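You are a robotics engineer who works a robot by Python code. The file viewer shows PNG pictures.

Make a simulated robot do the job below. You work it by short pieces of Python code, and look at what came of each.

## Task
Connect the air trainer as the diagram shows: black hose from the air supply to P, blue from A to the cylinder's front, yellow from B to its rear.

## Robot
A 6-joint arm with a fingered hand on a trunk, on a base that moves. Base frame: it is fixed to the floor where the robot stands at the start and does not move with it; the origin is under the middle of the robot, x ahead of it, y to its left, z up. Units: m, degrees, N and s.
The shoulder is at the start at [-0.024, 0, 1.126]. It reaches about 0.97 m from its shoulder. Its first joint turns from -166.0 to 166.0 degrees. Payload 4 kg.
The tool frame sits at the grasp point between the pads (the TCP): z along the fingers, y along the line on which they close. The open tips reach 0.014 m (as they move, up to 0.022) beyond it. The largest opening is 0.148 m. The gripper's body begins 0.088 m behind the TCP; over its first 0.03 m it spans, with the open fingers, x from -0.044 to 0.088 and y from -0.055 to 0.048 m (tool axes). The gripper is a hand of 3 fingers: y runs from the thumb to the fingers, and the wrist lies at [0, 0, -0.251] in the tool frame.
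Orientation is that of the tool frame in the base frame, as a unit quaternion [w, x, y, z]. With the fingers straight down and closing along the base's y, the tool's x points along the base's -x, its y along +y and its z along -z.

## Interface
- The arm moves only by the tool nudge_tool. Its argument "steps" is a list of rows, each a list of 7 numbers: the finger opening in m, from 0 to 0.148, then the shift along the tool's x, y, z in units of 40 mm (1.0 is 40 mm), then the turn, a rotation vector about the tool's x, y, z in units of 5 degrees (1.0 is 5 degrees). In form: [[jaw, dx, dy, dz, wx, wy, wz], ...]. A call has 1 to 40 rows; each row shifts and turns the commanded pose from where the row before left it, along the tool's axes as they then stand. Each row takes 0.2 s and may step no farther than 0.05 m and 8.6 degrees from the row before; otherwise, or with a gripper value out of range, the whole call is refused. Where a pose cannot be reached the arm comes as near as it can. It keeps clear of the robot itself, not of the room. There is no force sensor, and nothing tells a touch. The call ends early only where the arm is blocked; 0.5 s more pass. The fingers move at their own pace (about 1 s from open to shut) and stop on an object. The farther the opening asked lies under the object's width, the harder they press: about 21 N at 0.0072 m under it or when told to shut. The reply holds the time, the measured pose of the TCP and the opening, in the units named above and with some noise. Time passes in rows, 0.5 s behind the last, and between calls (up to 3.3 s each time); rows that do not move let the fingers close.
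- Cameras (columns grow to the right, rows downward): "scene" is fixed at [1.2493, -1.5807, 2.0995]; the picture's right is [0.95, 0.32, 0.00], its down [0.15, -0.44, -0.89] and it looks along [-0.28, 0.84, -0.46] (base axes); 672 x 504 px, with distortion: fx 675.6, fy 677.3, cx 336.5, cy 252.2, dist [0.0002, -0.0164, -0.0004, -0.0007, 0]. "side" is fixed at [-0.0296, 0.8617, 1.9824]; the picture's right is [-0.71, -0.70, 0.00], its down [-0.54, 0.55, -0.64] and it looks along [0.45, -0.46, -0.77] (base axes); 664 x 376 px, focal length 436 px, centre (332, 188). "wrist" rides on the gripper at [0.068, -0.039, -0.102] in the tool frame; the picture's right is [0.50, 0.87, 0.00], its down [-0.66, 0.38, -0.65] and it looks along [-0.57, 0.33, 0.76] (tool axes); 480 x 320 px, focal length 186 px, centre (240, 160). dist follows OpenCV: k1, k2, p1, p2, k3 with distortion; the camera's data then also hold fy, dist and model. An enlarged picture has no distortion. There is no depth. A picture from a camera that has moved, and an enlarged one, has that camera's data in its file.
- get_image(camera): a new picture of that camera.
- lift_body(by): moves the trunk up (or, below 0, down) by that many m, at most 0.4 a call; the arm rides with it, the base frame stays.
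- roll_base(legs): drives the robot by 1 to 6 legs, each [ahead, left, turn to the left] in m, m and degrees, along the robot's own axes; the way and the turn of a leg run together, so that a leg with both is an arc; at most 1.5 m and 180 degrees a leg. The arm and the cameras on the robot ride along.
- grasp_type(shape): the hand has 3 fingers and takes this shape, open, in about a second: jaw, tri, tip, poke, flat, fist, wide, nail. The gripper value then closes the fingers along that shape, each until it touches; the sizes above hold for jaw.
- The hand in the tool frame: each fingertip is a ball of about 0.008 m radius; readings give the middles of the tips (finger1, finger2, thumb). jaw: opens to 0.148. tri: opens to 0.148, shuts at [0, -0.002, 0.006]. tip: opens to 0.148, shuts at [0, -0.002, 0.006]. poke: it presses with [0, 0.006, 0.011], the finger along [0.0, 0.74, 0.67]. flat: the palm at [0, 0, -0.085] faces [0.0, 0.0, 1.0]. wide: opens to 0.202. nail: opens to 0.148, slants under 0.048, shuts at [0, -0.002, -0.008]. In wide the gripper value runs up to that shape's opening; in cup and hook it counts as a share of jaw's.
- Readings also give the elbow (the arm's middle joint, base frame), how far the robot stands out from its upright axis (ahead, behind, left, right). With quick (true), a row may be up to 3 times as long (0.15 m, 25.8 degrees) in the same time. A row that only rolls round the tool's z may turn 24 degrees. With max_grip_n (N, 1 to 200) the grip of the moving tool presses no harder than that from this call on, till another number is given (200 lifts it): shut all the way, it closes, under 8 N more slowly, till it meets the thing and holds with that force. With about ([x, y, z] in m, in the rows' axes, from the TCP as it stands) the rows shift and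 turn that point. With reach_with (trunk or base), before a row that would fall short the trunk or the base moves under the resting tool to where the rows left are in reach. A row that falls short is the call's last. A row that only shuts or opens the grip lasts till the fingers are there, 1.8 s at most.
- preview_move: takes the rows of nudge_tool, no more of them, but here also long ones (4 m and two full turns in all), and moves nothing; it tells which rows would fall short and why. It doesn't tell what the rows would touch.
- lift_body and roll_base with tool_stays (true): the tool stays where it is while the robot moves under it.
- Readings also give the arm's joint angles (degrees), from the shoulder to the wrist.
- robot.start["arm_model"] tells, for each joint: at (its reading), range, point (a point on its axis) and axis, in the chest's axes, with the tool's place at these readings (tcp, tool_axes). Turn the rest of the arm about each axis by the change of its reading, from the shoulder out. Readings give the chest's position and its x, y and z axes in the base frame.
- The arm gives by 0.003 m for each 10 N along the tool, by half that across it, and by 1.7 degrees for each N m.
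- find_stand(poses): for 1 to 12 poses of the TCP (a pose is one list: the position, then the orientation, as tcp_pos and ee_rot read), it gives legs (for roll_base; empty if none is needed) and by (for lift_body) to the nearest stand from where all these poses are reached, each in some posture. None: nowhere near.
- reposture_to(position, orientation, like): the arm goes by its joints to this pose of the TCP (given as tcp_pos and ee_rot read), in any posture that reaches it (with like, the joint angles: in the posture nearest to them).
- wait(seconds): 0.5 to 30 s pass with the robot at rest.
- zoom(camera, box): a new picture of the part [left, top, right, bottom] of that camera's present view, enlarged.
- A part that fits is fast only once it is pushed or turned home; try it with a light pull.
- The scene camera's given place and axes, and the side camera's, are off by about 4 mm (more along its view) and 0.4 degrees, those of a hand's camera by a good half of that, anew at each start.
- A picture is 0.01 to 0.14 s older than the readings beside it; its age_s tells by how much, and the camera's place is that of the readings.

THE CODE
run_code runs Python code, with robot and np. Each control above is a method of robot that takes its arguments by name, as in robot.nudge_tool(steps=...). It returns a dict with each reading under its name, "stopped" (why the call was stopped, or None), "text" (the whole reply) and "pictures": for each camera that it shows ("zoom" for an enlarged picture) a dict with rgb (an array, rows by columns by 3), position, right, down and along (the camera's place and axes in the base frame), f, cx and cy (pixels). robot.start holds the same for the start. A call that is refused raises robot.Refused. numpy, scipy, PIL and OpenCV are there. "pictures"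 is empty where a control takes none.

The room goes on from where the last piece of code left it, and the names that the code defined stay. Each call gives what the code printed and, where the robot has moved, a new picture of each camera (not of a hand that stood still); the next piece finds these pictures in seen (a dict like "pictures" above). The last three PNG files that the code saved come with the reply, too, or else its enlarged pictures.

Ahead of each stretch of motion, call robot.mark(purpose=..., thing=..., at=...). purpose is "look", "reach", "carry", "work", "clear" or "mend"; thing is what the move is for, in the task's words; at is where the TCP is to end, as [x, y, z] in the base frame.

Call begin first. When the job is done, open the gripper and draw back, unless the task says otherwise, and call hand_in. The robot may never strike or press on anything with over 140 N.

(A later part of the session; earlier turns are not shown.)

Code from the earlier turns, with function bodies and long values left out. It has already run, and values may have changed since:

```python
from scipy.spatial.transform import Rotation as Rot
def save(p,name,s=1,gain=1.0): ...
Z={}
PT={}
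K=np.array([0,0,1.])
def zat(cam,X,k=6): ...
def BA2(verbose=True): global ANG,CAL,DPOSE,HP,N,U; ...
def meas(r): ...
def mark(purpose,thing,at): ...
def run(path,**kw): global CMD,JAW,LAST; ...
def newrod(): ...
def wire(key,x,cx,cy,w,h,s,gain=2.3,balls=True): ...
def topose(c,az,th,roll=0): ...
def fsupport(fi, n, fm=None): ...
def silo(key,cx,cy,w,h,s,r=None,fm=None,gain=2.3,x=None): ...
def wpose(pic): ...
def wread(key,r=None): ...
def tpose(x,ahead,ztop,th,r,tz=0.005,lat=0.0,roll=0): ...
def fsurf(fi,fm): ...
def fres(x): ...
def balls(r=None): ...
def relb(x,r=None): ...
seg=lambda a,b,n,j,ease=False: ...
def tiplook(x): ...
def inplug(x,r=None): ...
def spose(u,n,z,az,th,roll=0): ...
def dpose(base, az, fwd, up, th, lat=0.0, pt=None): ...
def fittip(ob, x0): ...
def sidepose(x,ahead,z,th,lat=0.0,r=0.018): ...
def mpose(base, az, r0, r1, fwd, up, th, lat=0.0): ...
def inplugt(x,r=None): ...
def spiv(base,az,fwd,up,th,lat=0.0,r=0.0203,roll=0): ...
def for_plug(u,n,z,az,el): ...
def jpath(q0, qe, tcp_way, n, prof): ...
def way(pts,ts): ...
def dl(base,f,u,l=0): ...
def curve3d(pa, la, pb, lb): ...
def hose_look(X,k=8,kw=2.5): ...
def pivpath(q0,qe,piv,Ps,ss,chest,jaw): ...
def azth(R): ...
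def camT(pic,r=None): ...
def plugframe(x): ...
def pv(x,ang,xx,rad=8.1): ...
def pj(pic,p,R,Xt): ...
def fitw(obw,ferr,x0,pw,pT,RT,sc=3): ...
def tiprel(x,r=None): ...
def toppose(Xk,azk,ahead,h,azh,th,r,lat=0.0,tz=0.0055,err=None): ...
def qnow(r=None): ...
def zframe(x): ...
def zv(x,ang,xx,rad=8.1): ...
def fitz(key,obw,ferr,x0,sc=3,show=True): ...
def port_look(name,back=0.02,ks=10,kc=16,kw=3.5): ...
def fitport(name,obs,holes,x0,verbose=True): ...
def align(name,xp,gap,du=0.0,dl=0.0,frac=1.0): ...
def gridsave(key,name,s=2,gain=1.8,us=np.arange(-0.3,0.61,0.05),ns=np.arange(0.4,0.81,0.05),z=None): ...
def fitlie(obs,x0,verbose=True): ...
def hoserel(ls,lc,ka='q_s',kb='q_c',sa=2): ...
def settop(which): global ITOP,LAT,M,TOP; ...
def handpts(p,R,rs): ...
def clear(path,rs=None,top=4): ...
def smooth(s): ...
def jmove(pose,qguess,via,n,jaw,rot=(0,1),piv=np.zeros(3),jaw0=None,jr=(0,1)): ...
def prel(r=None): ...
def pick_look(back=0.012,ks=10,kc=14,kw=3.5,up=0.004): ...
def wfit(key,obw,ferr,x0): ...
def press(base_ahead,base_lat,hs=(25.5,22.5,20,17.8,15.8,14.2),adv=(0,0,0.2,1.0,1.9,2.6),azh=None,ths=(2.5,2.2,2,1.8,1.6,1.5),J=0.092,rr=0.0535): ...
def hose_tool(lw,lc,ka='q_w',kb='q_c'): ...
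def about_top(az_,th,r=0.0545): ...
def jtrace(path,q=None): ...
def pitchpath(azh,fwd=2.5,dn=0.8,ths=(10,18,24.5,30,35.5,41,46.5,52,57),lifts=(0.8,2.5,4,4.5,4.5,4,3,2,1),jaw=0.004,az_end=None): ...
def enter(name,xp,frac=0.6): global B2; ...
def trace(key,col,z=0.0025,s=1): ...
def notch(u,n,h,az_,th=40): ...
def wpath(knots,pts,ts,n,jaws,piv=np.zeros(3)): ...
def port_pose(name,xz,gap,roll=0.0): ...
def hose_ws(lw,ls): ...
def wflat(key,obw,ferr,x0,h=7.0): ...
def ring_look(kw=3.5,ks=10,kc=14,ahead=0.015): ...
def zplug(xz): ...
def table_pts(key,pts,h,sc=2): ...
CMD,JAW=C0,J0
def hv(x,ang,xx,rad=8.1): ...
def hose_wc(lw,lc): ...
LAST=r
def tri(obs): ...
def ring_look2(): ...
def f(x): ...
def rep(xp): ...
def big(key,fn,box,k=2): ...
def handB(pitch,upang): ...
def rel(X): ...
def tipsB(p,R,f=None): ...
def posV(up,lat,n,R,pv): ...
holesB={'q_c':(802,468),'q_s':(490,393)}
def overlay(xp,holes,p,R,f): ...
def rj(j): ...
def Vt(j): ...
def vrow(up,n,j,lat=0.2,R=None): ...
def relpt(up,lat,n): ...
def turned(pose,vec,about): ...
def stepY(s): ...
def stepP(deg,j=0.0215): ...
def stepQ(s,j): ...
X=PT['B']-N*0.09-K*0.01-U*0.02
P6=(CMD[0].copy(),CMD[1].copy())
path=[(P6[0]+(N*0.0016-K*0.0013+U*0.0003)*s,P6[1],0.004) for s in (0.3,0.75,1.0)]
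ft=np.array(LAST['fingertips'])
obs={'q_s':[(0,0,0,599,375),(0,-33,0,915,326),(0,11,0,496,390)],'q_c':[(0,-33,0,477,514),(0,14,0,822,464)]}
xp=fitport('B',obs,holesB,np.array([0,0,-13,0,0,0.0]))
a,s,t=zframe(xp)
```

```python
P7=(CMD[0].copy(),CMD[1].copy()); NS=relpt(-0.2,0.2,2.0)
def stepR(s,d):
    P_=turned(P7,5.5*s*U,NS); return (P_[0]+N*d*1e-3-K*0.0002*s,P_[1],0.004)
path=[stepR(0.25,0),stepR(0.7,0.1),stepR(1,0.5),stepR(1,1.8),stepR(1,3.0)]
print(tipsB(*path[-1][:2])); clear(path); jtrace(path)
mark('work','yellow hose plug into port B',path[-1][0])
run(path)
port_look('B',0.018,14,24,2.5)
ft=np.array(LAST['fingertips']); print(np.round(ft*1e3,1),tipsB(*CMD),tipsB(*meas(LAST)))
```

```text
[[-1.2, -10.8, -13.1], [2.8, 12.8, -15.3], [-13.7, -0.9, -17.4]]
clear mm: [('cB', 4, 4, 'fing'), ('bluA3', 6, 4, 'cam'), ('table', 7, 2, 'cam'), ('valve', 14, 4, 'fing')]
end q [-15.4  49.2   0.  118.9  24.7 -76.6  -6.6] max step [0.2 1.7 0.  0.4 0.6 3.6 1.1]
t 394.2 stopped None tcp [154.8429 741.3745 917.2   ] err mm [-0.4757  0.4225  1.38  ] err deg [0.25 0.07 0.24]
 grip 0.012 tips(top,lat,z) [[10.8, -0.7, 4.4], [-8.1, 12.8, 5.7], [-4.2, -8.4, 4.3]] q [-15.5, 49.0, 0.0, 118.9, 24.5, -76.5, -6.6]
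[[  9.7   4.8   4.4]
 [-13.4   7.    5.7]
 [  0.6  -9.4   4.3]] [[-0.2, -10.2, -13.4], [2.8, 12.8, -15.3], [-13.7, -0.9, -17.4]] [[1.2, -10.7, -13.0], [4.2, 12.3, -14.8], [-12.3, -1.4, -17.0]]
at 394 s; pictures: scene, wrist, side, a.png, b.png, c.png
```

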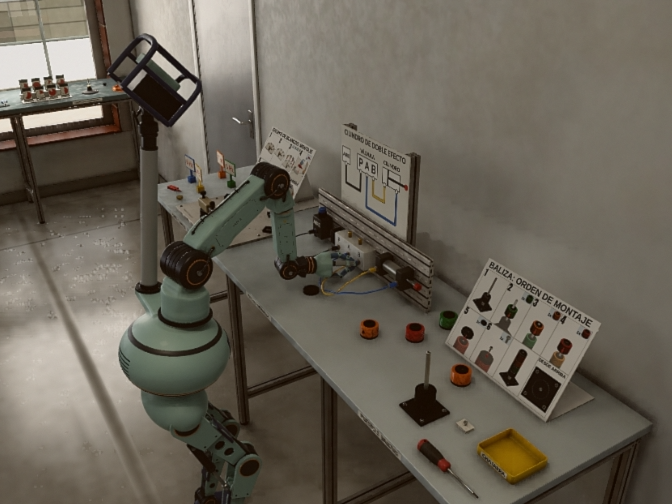

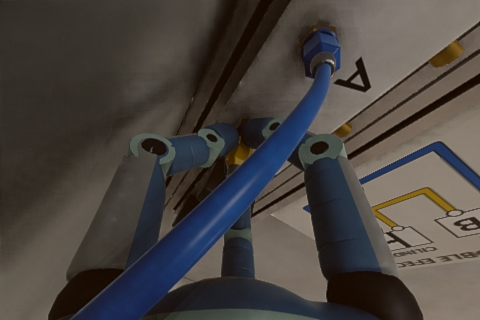

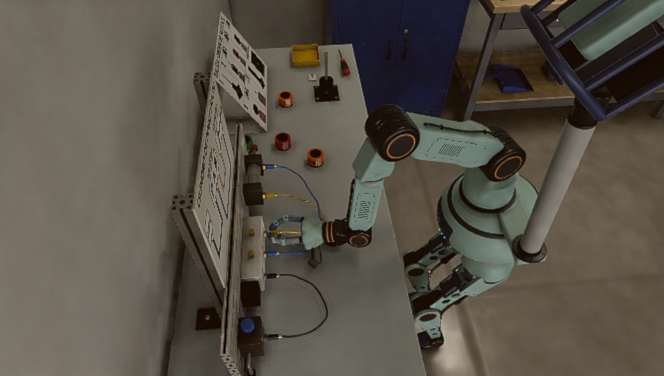

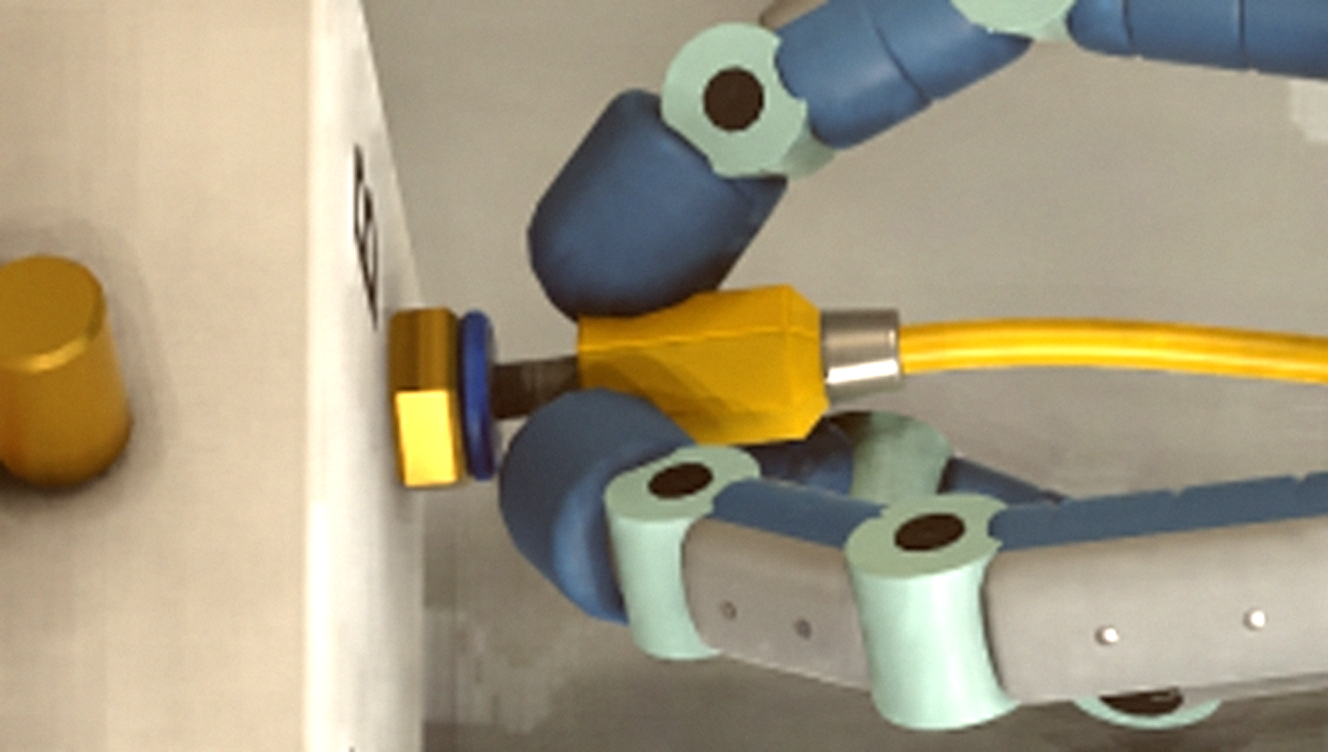

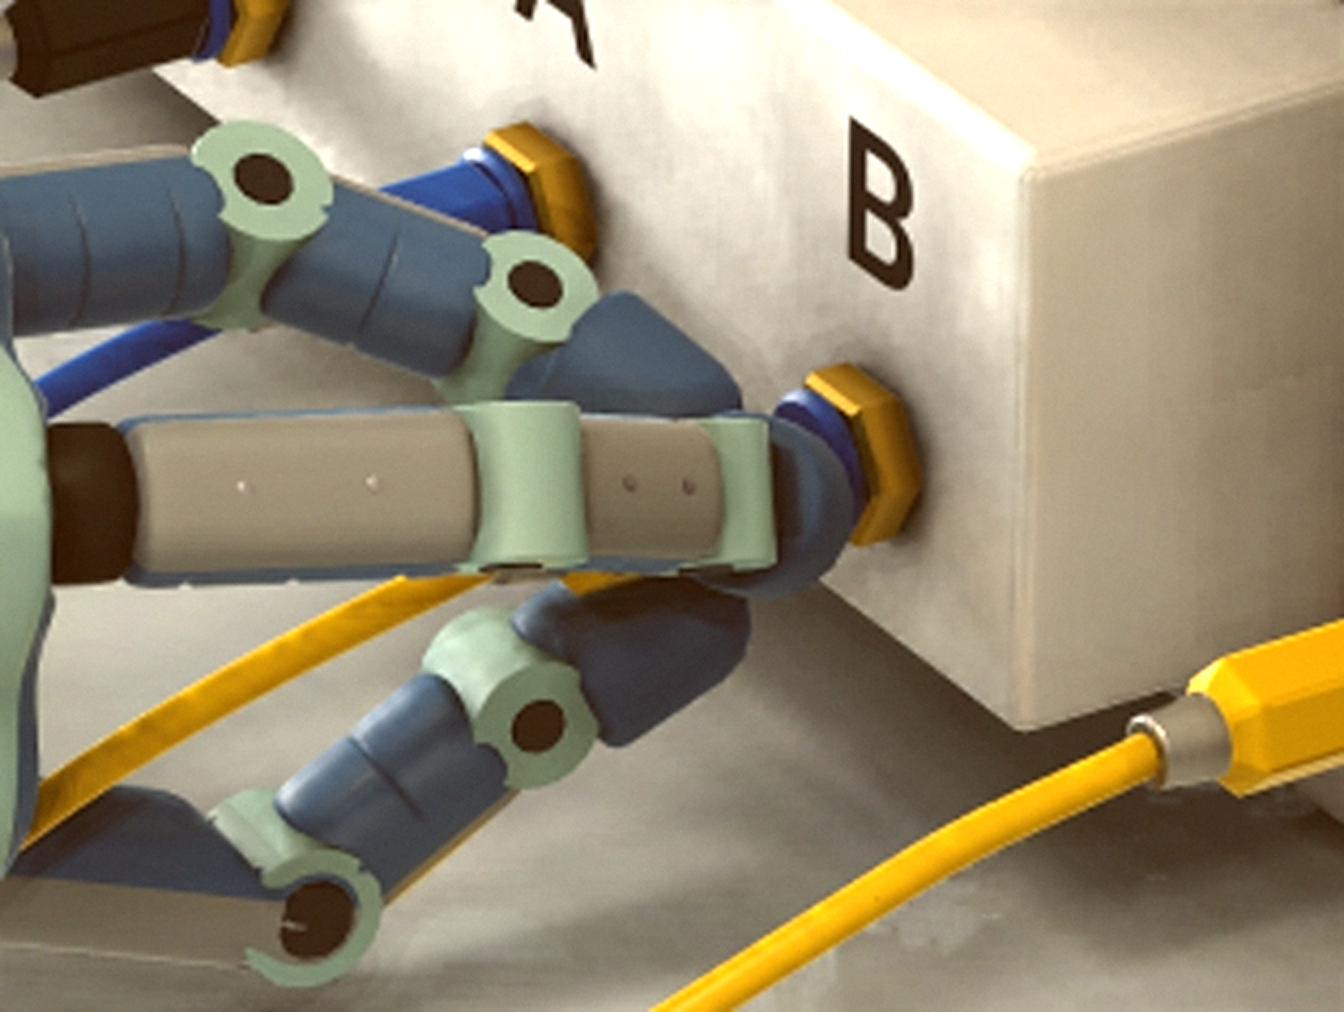

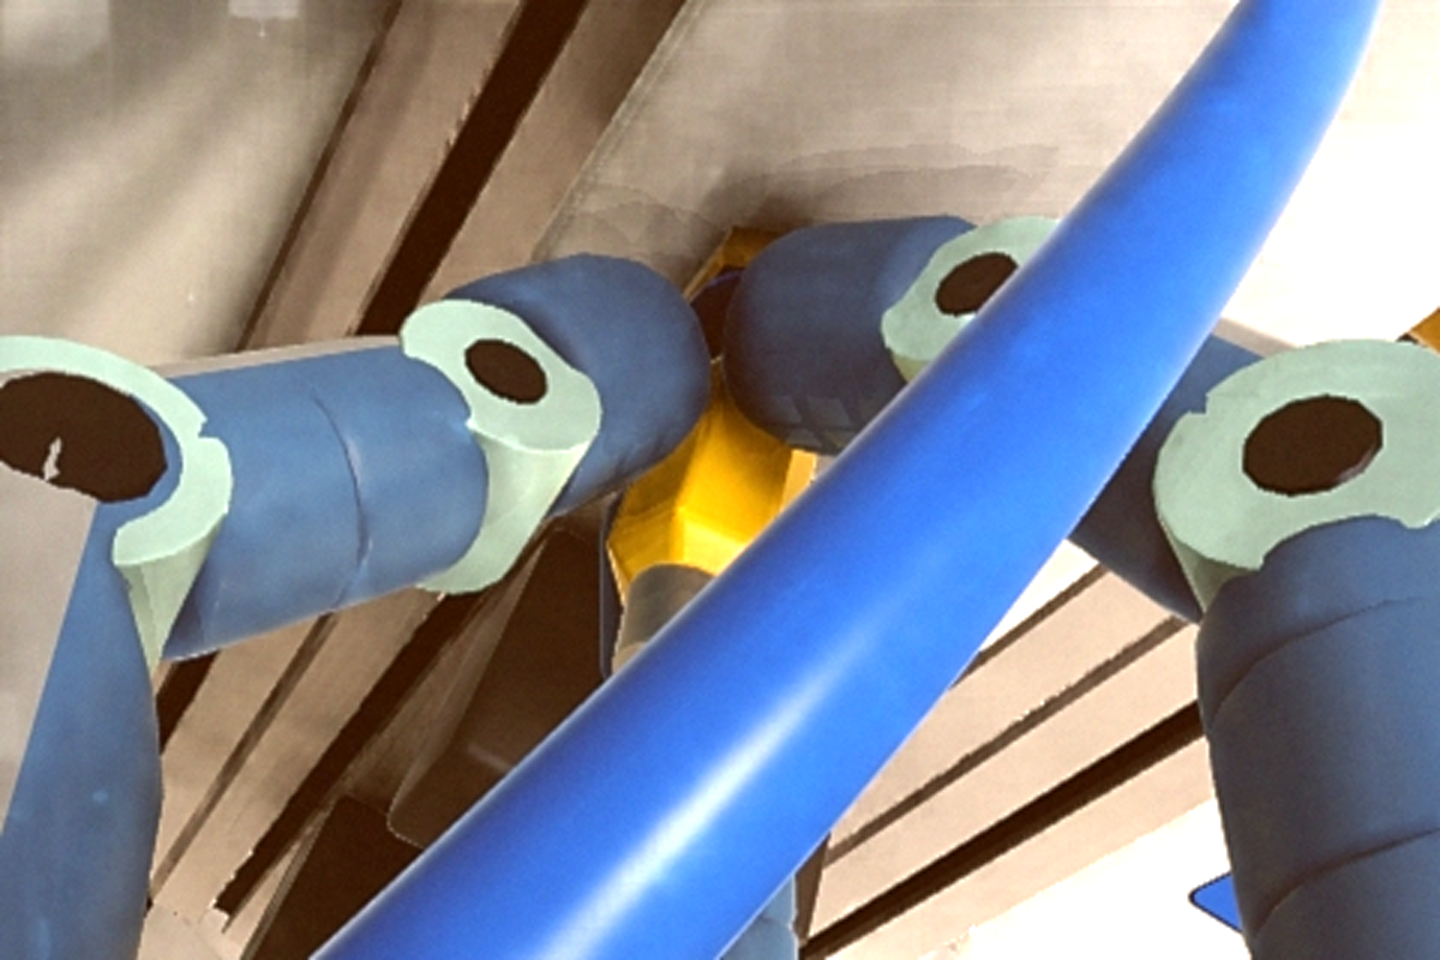

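```python
path=[stepR(1,d) for d in (4.2,5.8,7.0)]
mark('work','yellow hose plug into port B',path[-1][0])
run(path)
port_look('B',0.018,14,24,2.5)
ft=np.array(LAST['fingertips']); print(np.round(ft*1e3,1),tipsB(*CMD),tipsB(*meas(LAST)))
```

```text
t 395.1 stopped None tcp [154.6769 744.2298 918.2   ] err mm [-0.6417 -0.7223  2.38  ] err deg [0.1  0.02 0.25]
 grip 0.0118 tips(top,lat,z) [[10.8, -0.7, 4.4], [-8.1, 12.8, 5.7], [-4.2, -8.4, 4.3]] q [-15.3, 49.2, 0.0, 118.3, 24.4, -76.2, -6.8]
[[  9.7   4.8   4.4]
 [-13.4   7.    5.7]
 [  0.6  -9.4   4.3]] [[-0.2, -10.2, -9.4], [2.8, 12.8, -11.3], [-13.7, -0.9, -13.4]] [[2.2, -10.8, -10.1], [5.2, 12.1, -11.9], [-11.3, -1.6, -14.1]]
at 395 s; pictures: scene, wrist, side, a.png, b.png, c.png
```

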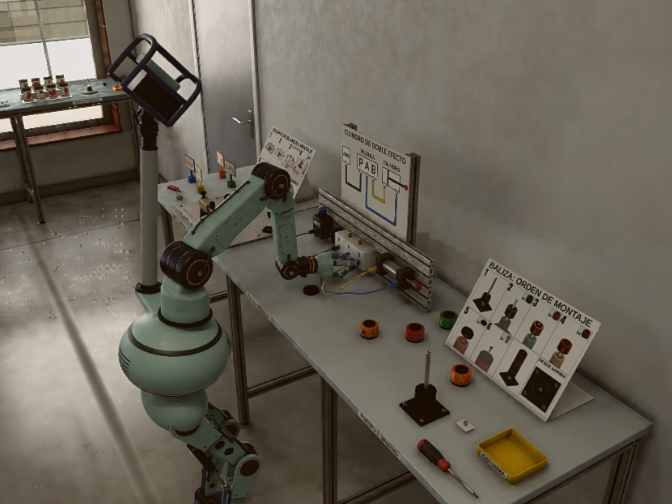

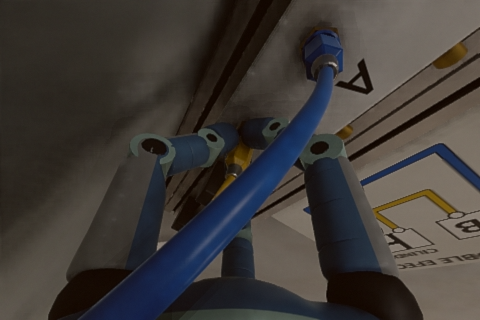

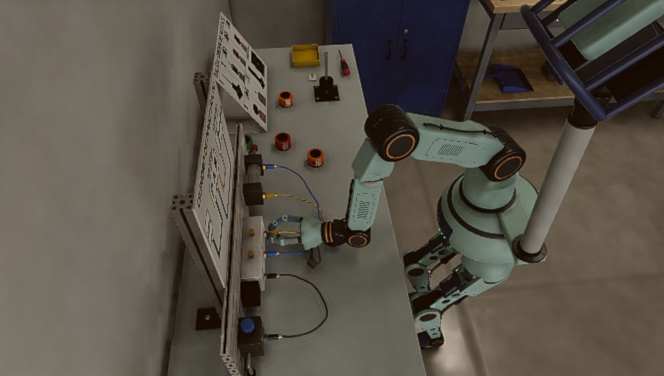

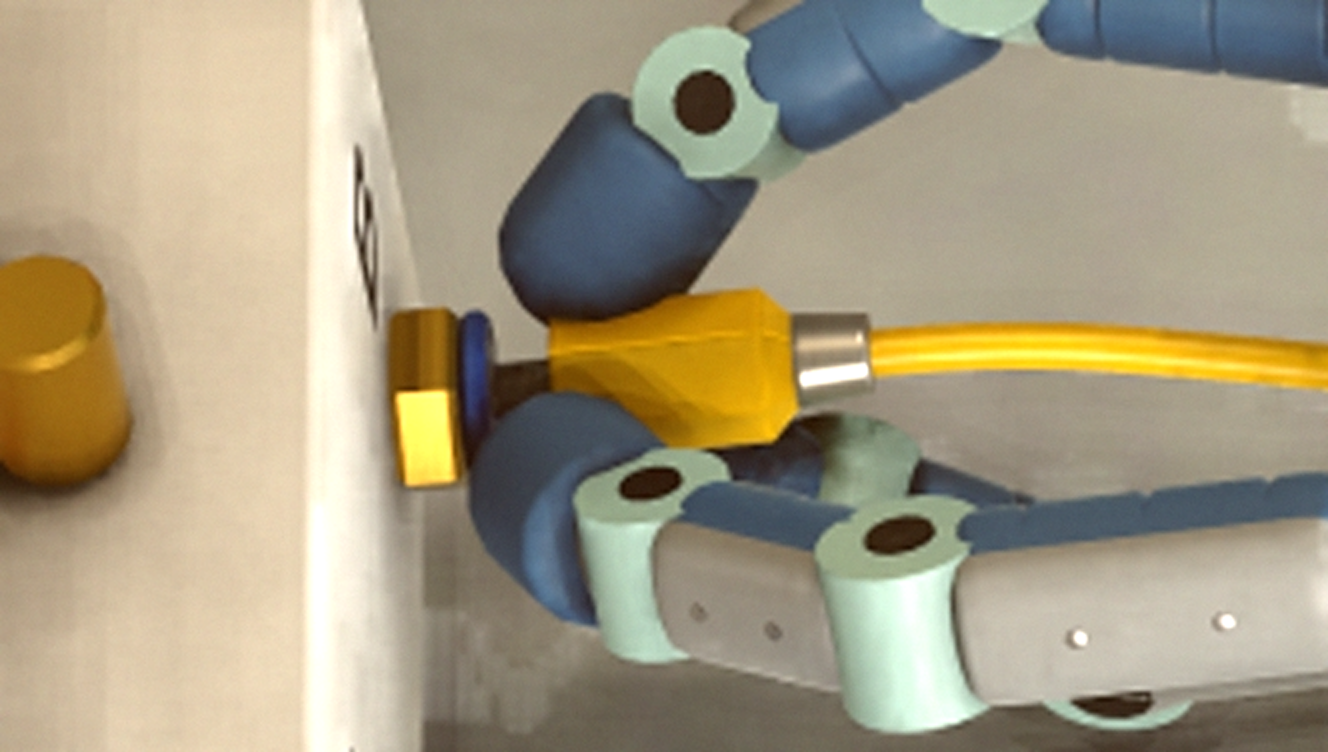

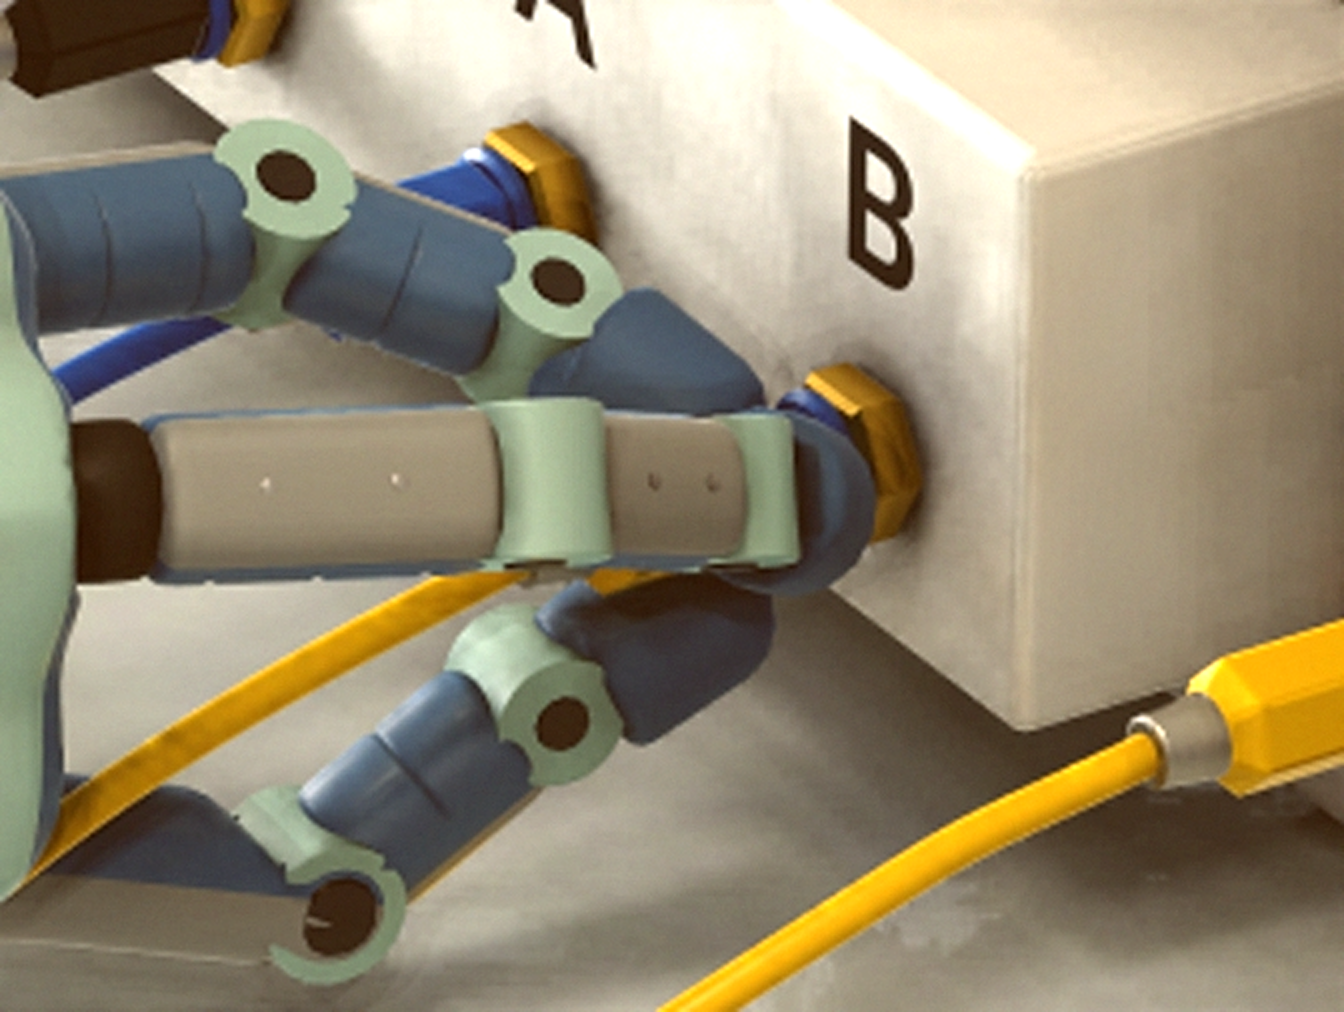

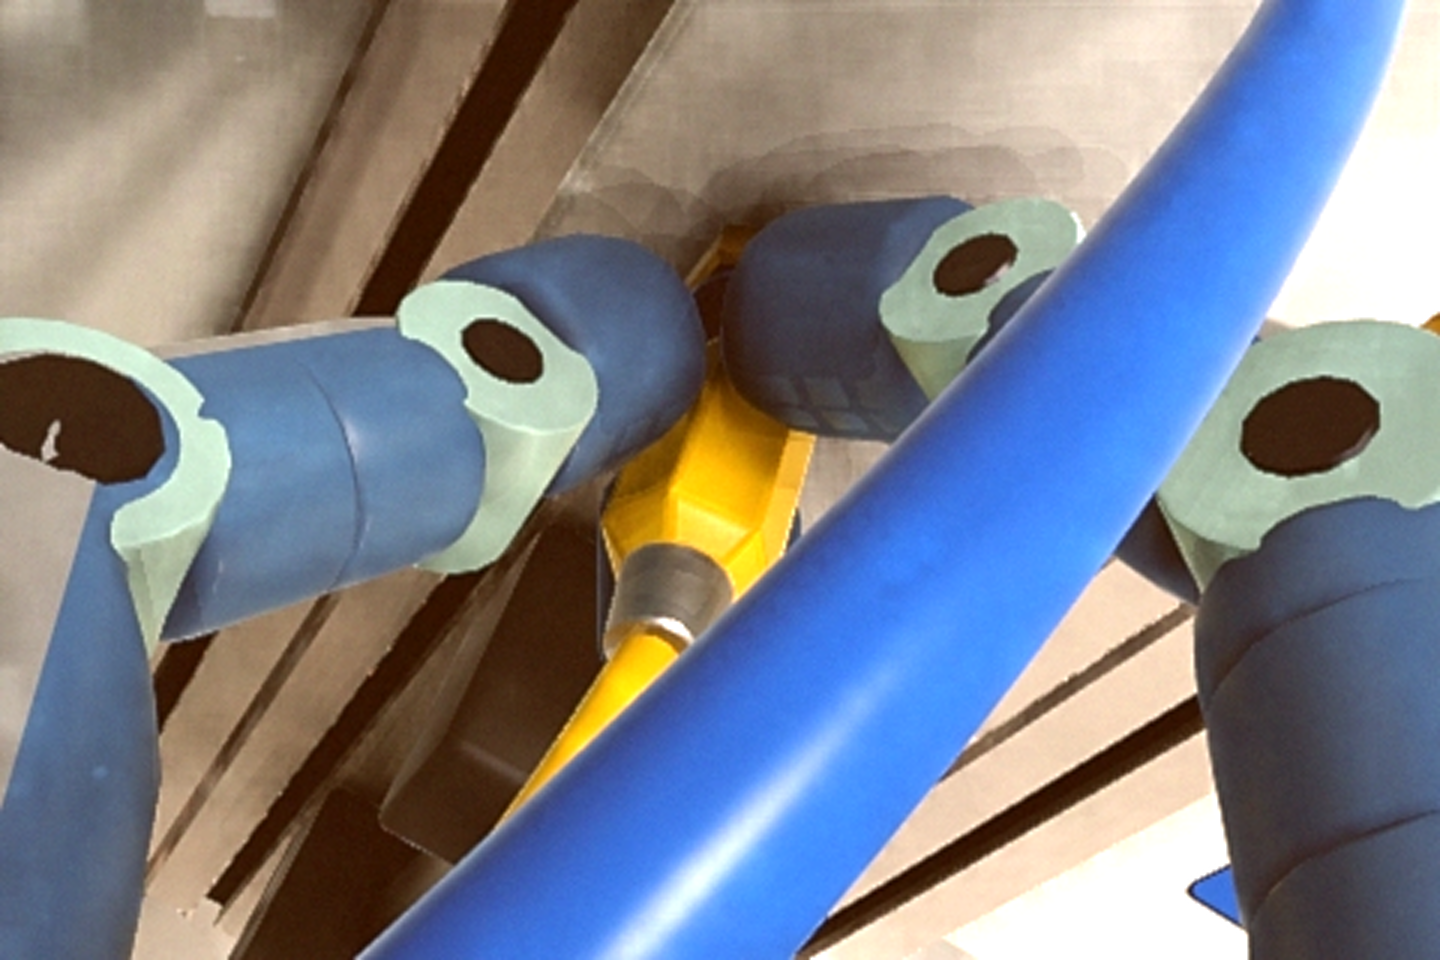

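```python
path=[stepR(1,d) for d in (6.0,5.0)]
mark('work','yellow hose plug into port B',path[-1][0])
run(path)
port_look('B',0.018,14,24,2.5)
ft=np.array(LAST['fingertips']); print(np.round(ft*1e3,1),tipsB(*CMD),tipsB(*meas(LAST)))
```

```text
t 395.6 stopped None tcp [154.5872 744.0249 918.2   ] err mm [-0.7314  1.0729  2.38  ] err deg [0.1  0.02 0.25]
 grip 0.0119 tips(top,lat,z) [[10.8, -0.7, 4.4], [-8.1, 12.8, 5.7], [-4.2, -8.4, 4.3]] q [-15.3, 49.2, 0.0, 118.4, 24.4, -76.2, -6.7]
[[  9.7   4.8   4.4]
 [-13.4   7.    5.7]
 [  0.6  -9.4   4.3]] [[-0.2, -10.2, -11.4], [2.8, 12.8, -13.3], [-13.7, -0.9, -15.4]] [[2.2, -10.9, -10.3], [5.2, 12.0, -12.1], [-11.3, -1.7, -14.3]]
at 396 s; pictures: scene, wrist, side, a.png, b.png, c.png
```

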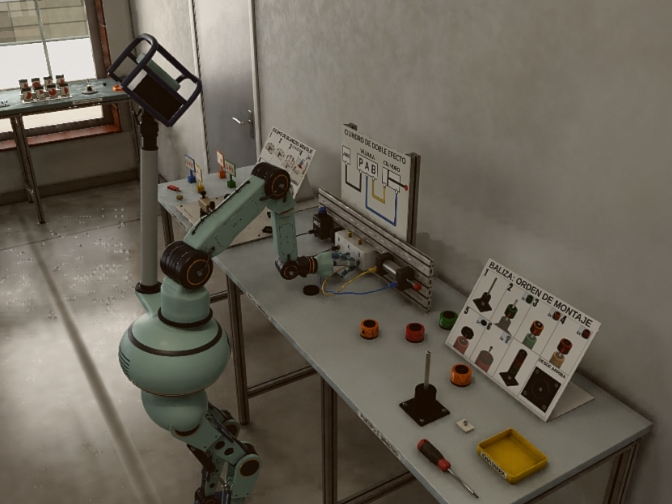

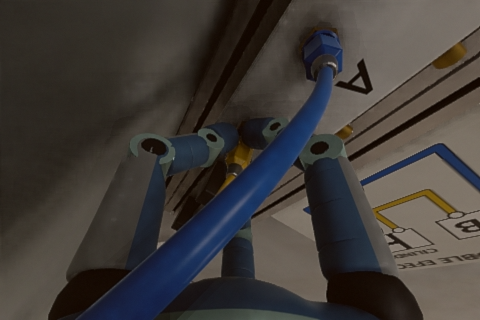

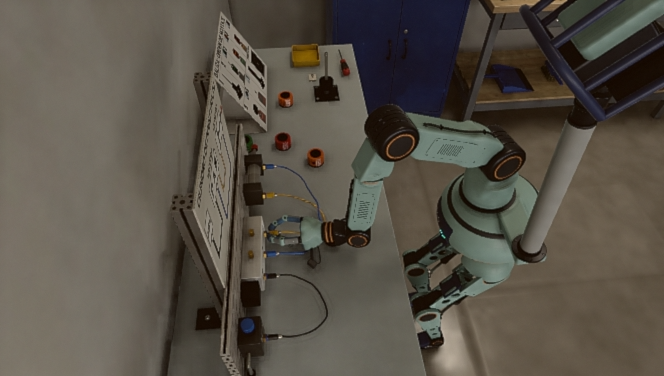

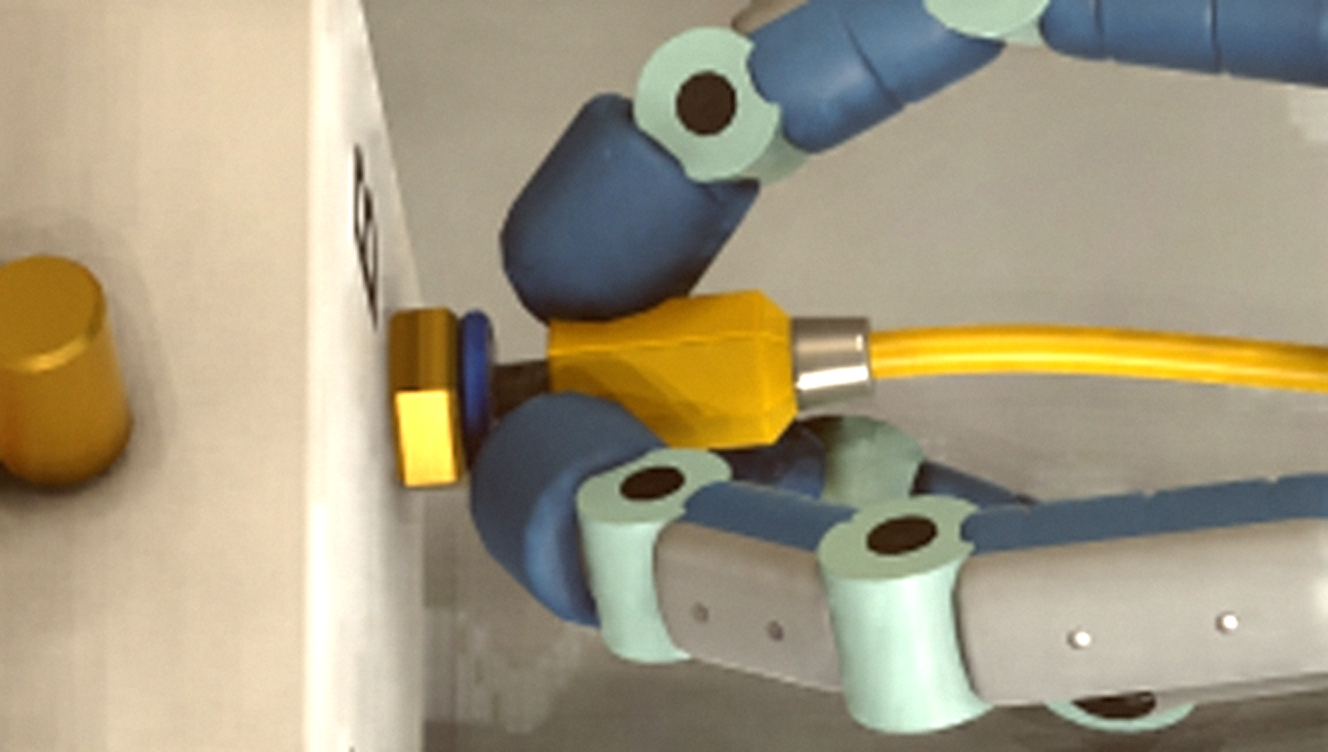

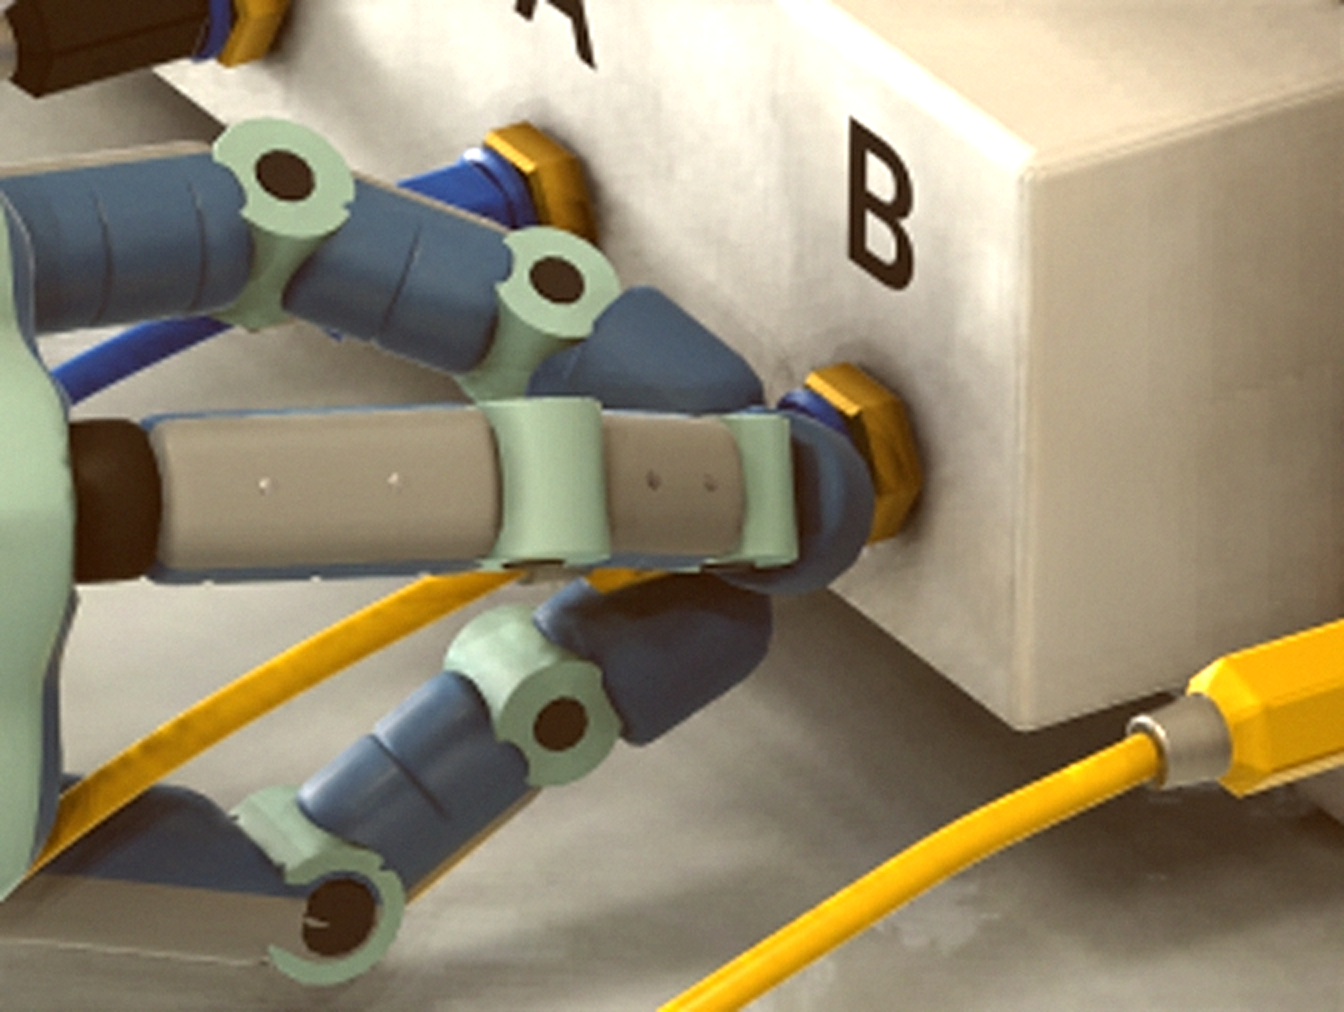

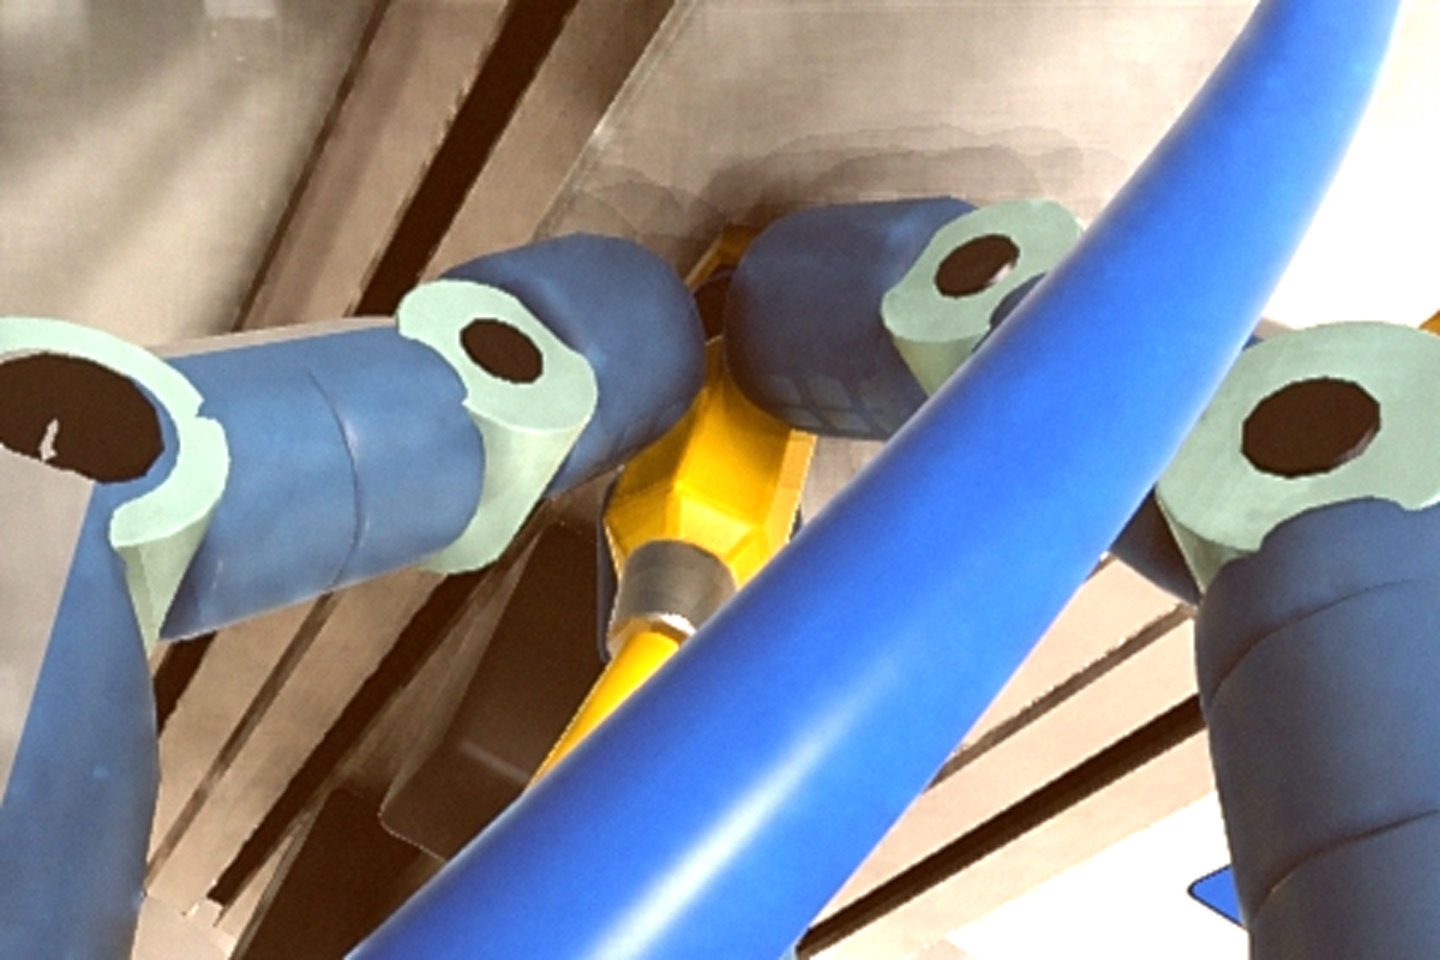

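```python
R8=handB(13,62); RC=np.array([0,0,0.0055])
c0=rel(CMD[0]+CMD[1]@RC); c1=np.array([-0.8,0.4,-36.4])
rv=Rot.from_matrix(R8@CMD[1].T).as_rotvec(); Rc=CMD[1].copy()
path=[(CMD[0],CMD[1],0.021)]
for s in (0.1,0.35,0.65,0.9,1.0):
    R=Rot.from_rotvec(rv*s).as_matrix()@Rc; c=c0+(c1-c0)*np.array([min(1,s*2),min(1,s*2),s])
    path.append((posV(*c,R,RC),R,0.021))
print(c0); clear(path); jtrace(path)
mark('reach','yellow hose plug at port B (ferrule)',path[-1][0])
run(path)
port_look('B',0.018,14,24,2.5)
ft=np.array(LAST['fingertips']); print(np.round(ft*1e3,1),tipsB(*CMD),tipsB(*meas(LAST)))
```

```text
[ -4.6  -0.3 -12.7]
clear mm: [('cB', 1, 0, 'fing'), ('table', 4, 0, 'fing'), ('bluA3', 4, 0, 'cam'), ('valve', 10, 0, 'fing')]
end q [-10.4  45.6   0.  125.7  10.1 -76.   -3.6] max step [1.5 1.1 0.  2.1 4.4 0.1 0.9]
t 397.9 stopped None tcp [155.9793 720.3251 921.7   ] err mm [-0.9496  1.1333  1.7563] err deg [0.1  0.18 0.05]
 grip 0.0223 tips(top,lat,z) [[17.3, -0.8, 5.0], [-9.0, 16.0, 5.4], [-8.9, -16.1, 5.3]] q [-10.5, 45.3, 0.0, 125.7, 10.1, -75.8, -3.4]
[[ 15.4   8.    5. ]
 [-15.8   9.4   5.4]
 [  0.4 -18.4   5.3]] [[6.6, -15.3, -35.2], [8.9, 15.9, -34.3], [-18.7, 0.6, -40.7]] [[8.4, -16.2, -34.1], [10.6, 14.9, -33.1], [-16.9, -0.4, -39.6]]
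at 398 s; pictures: scene, wrist, side, a.png, b.png, c.png
```

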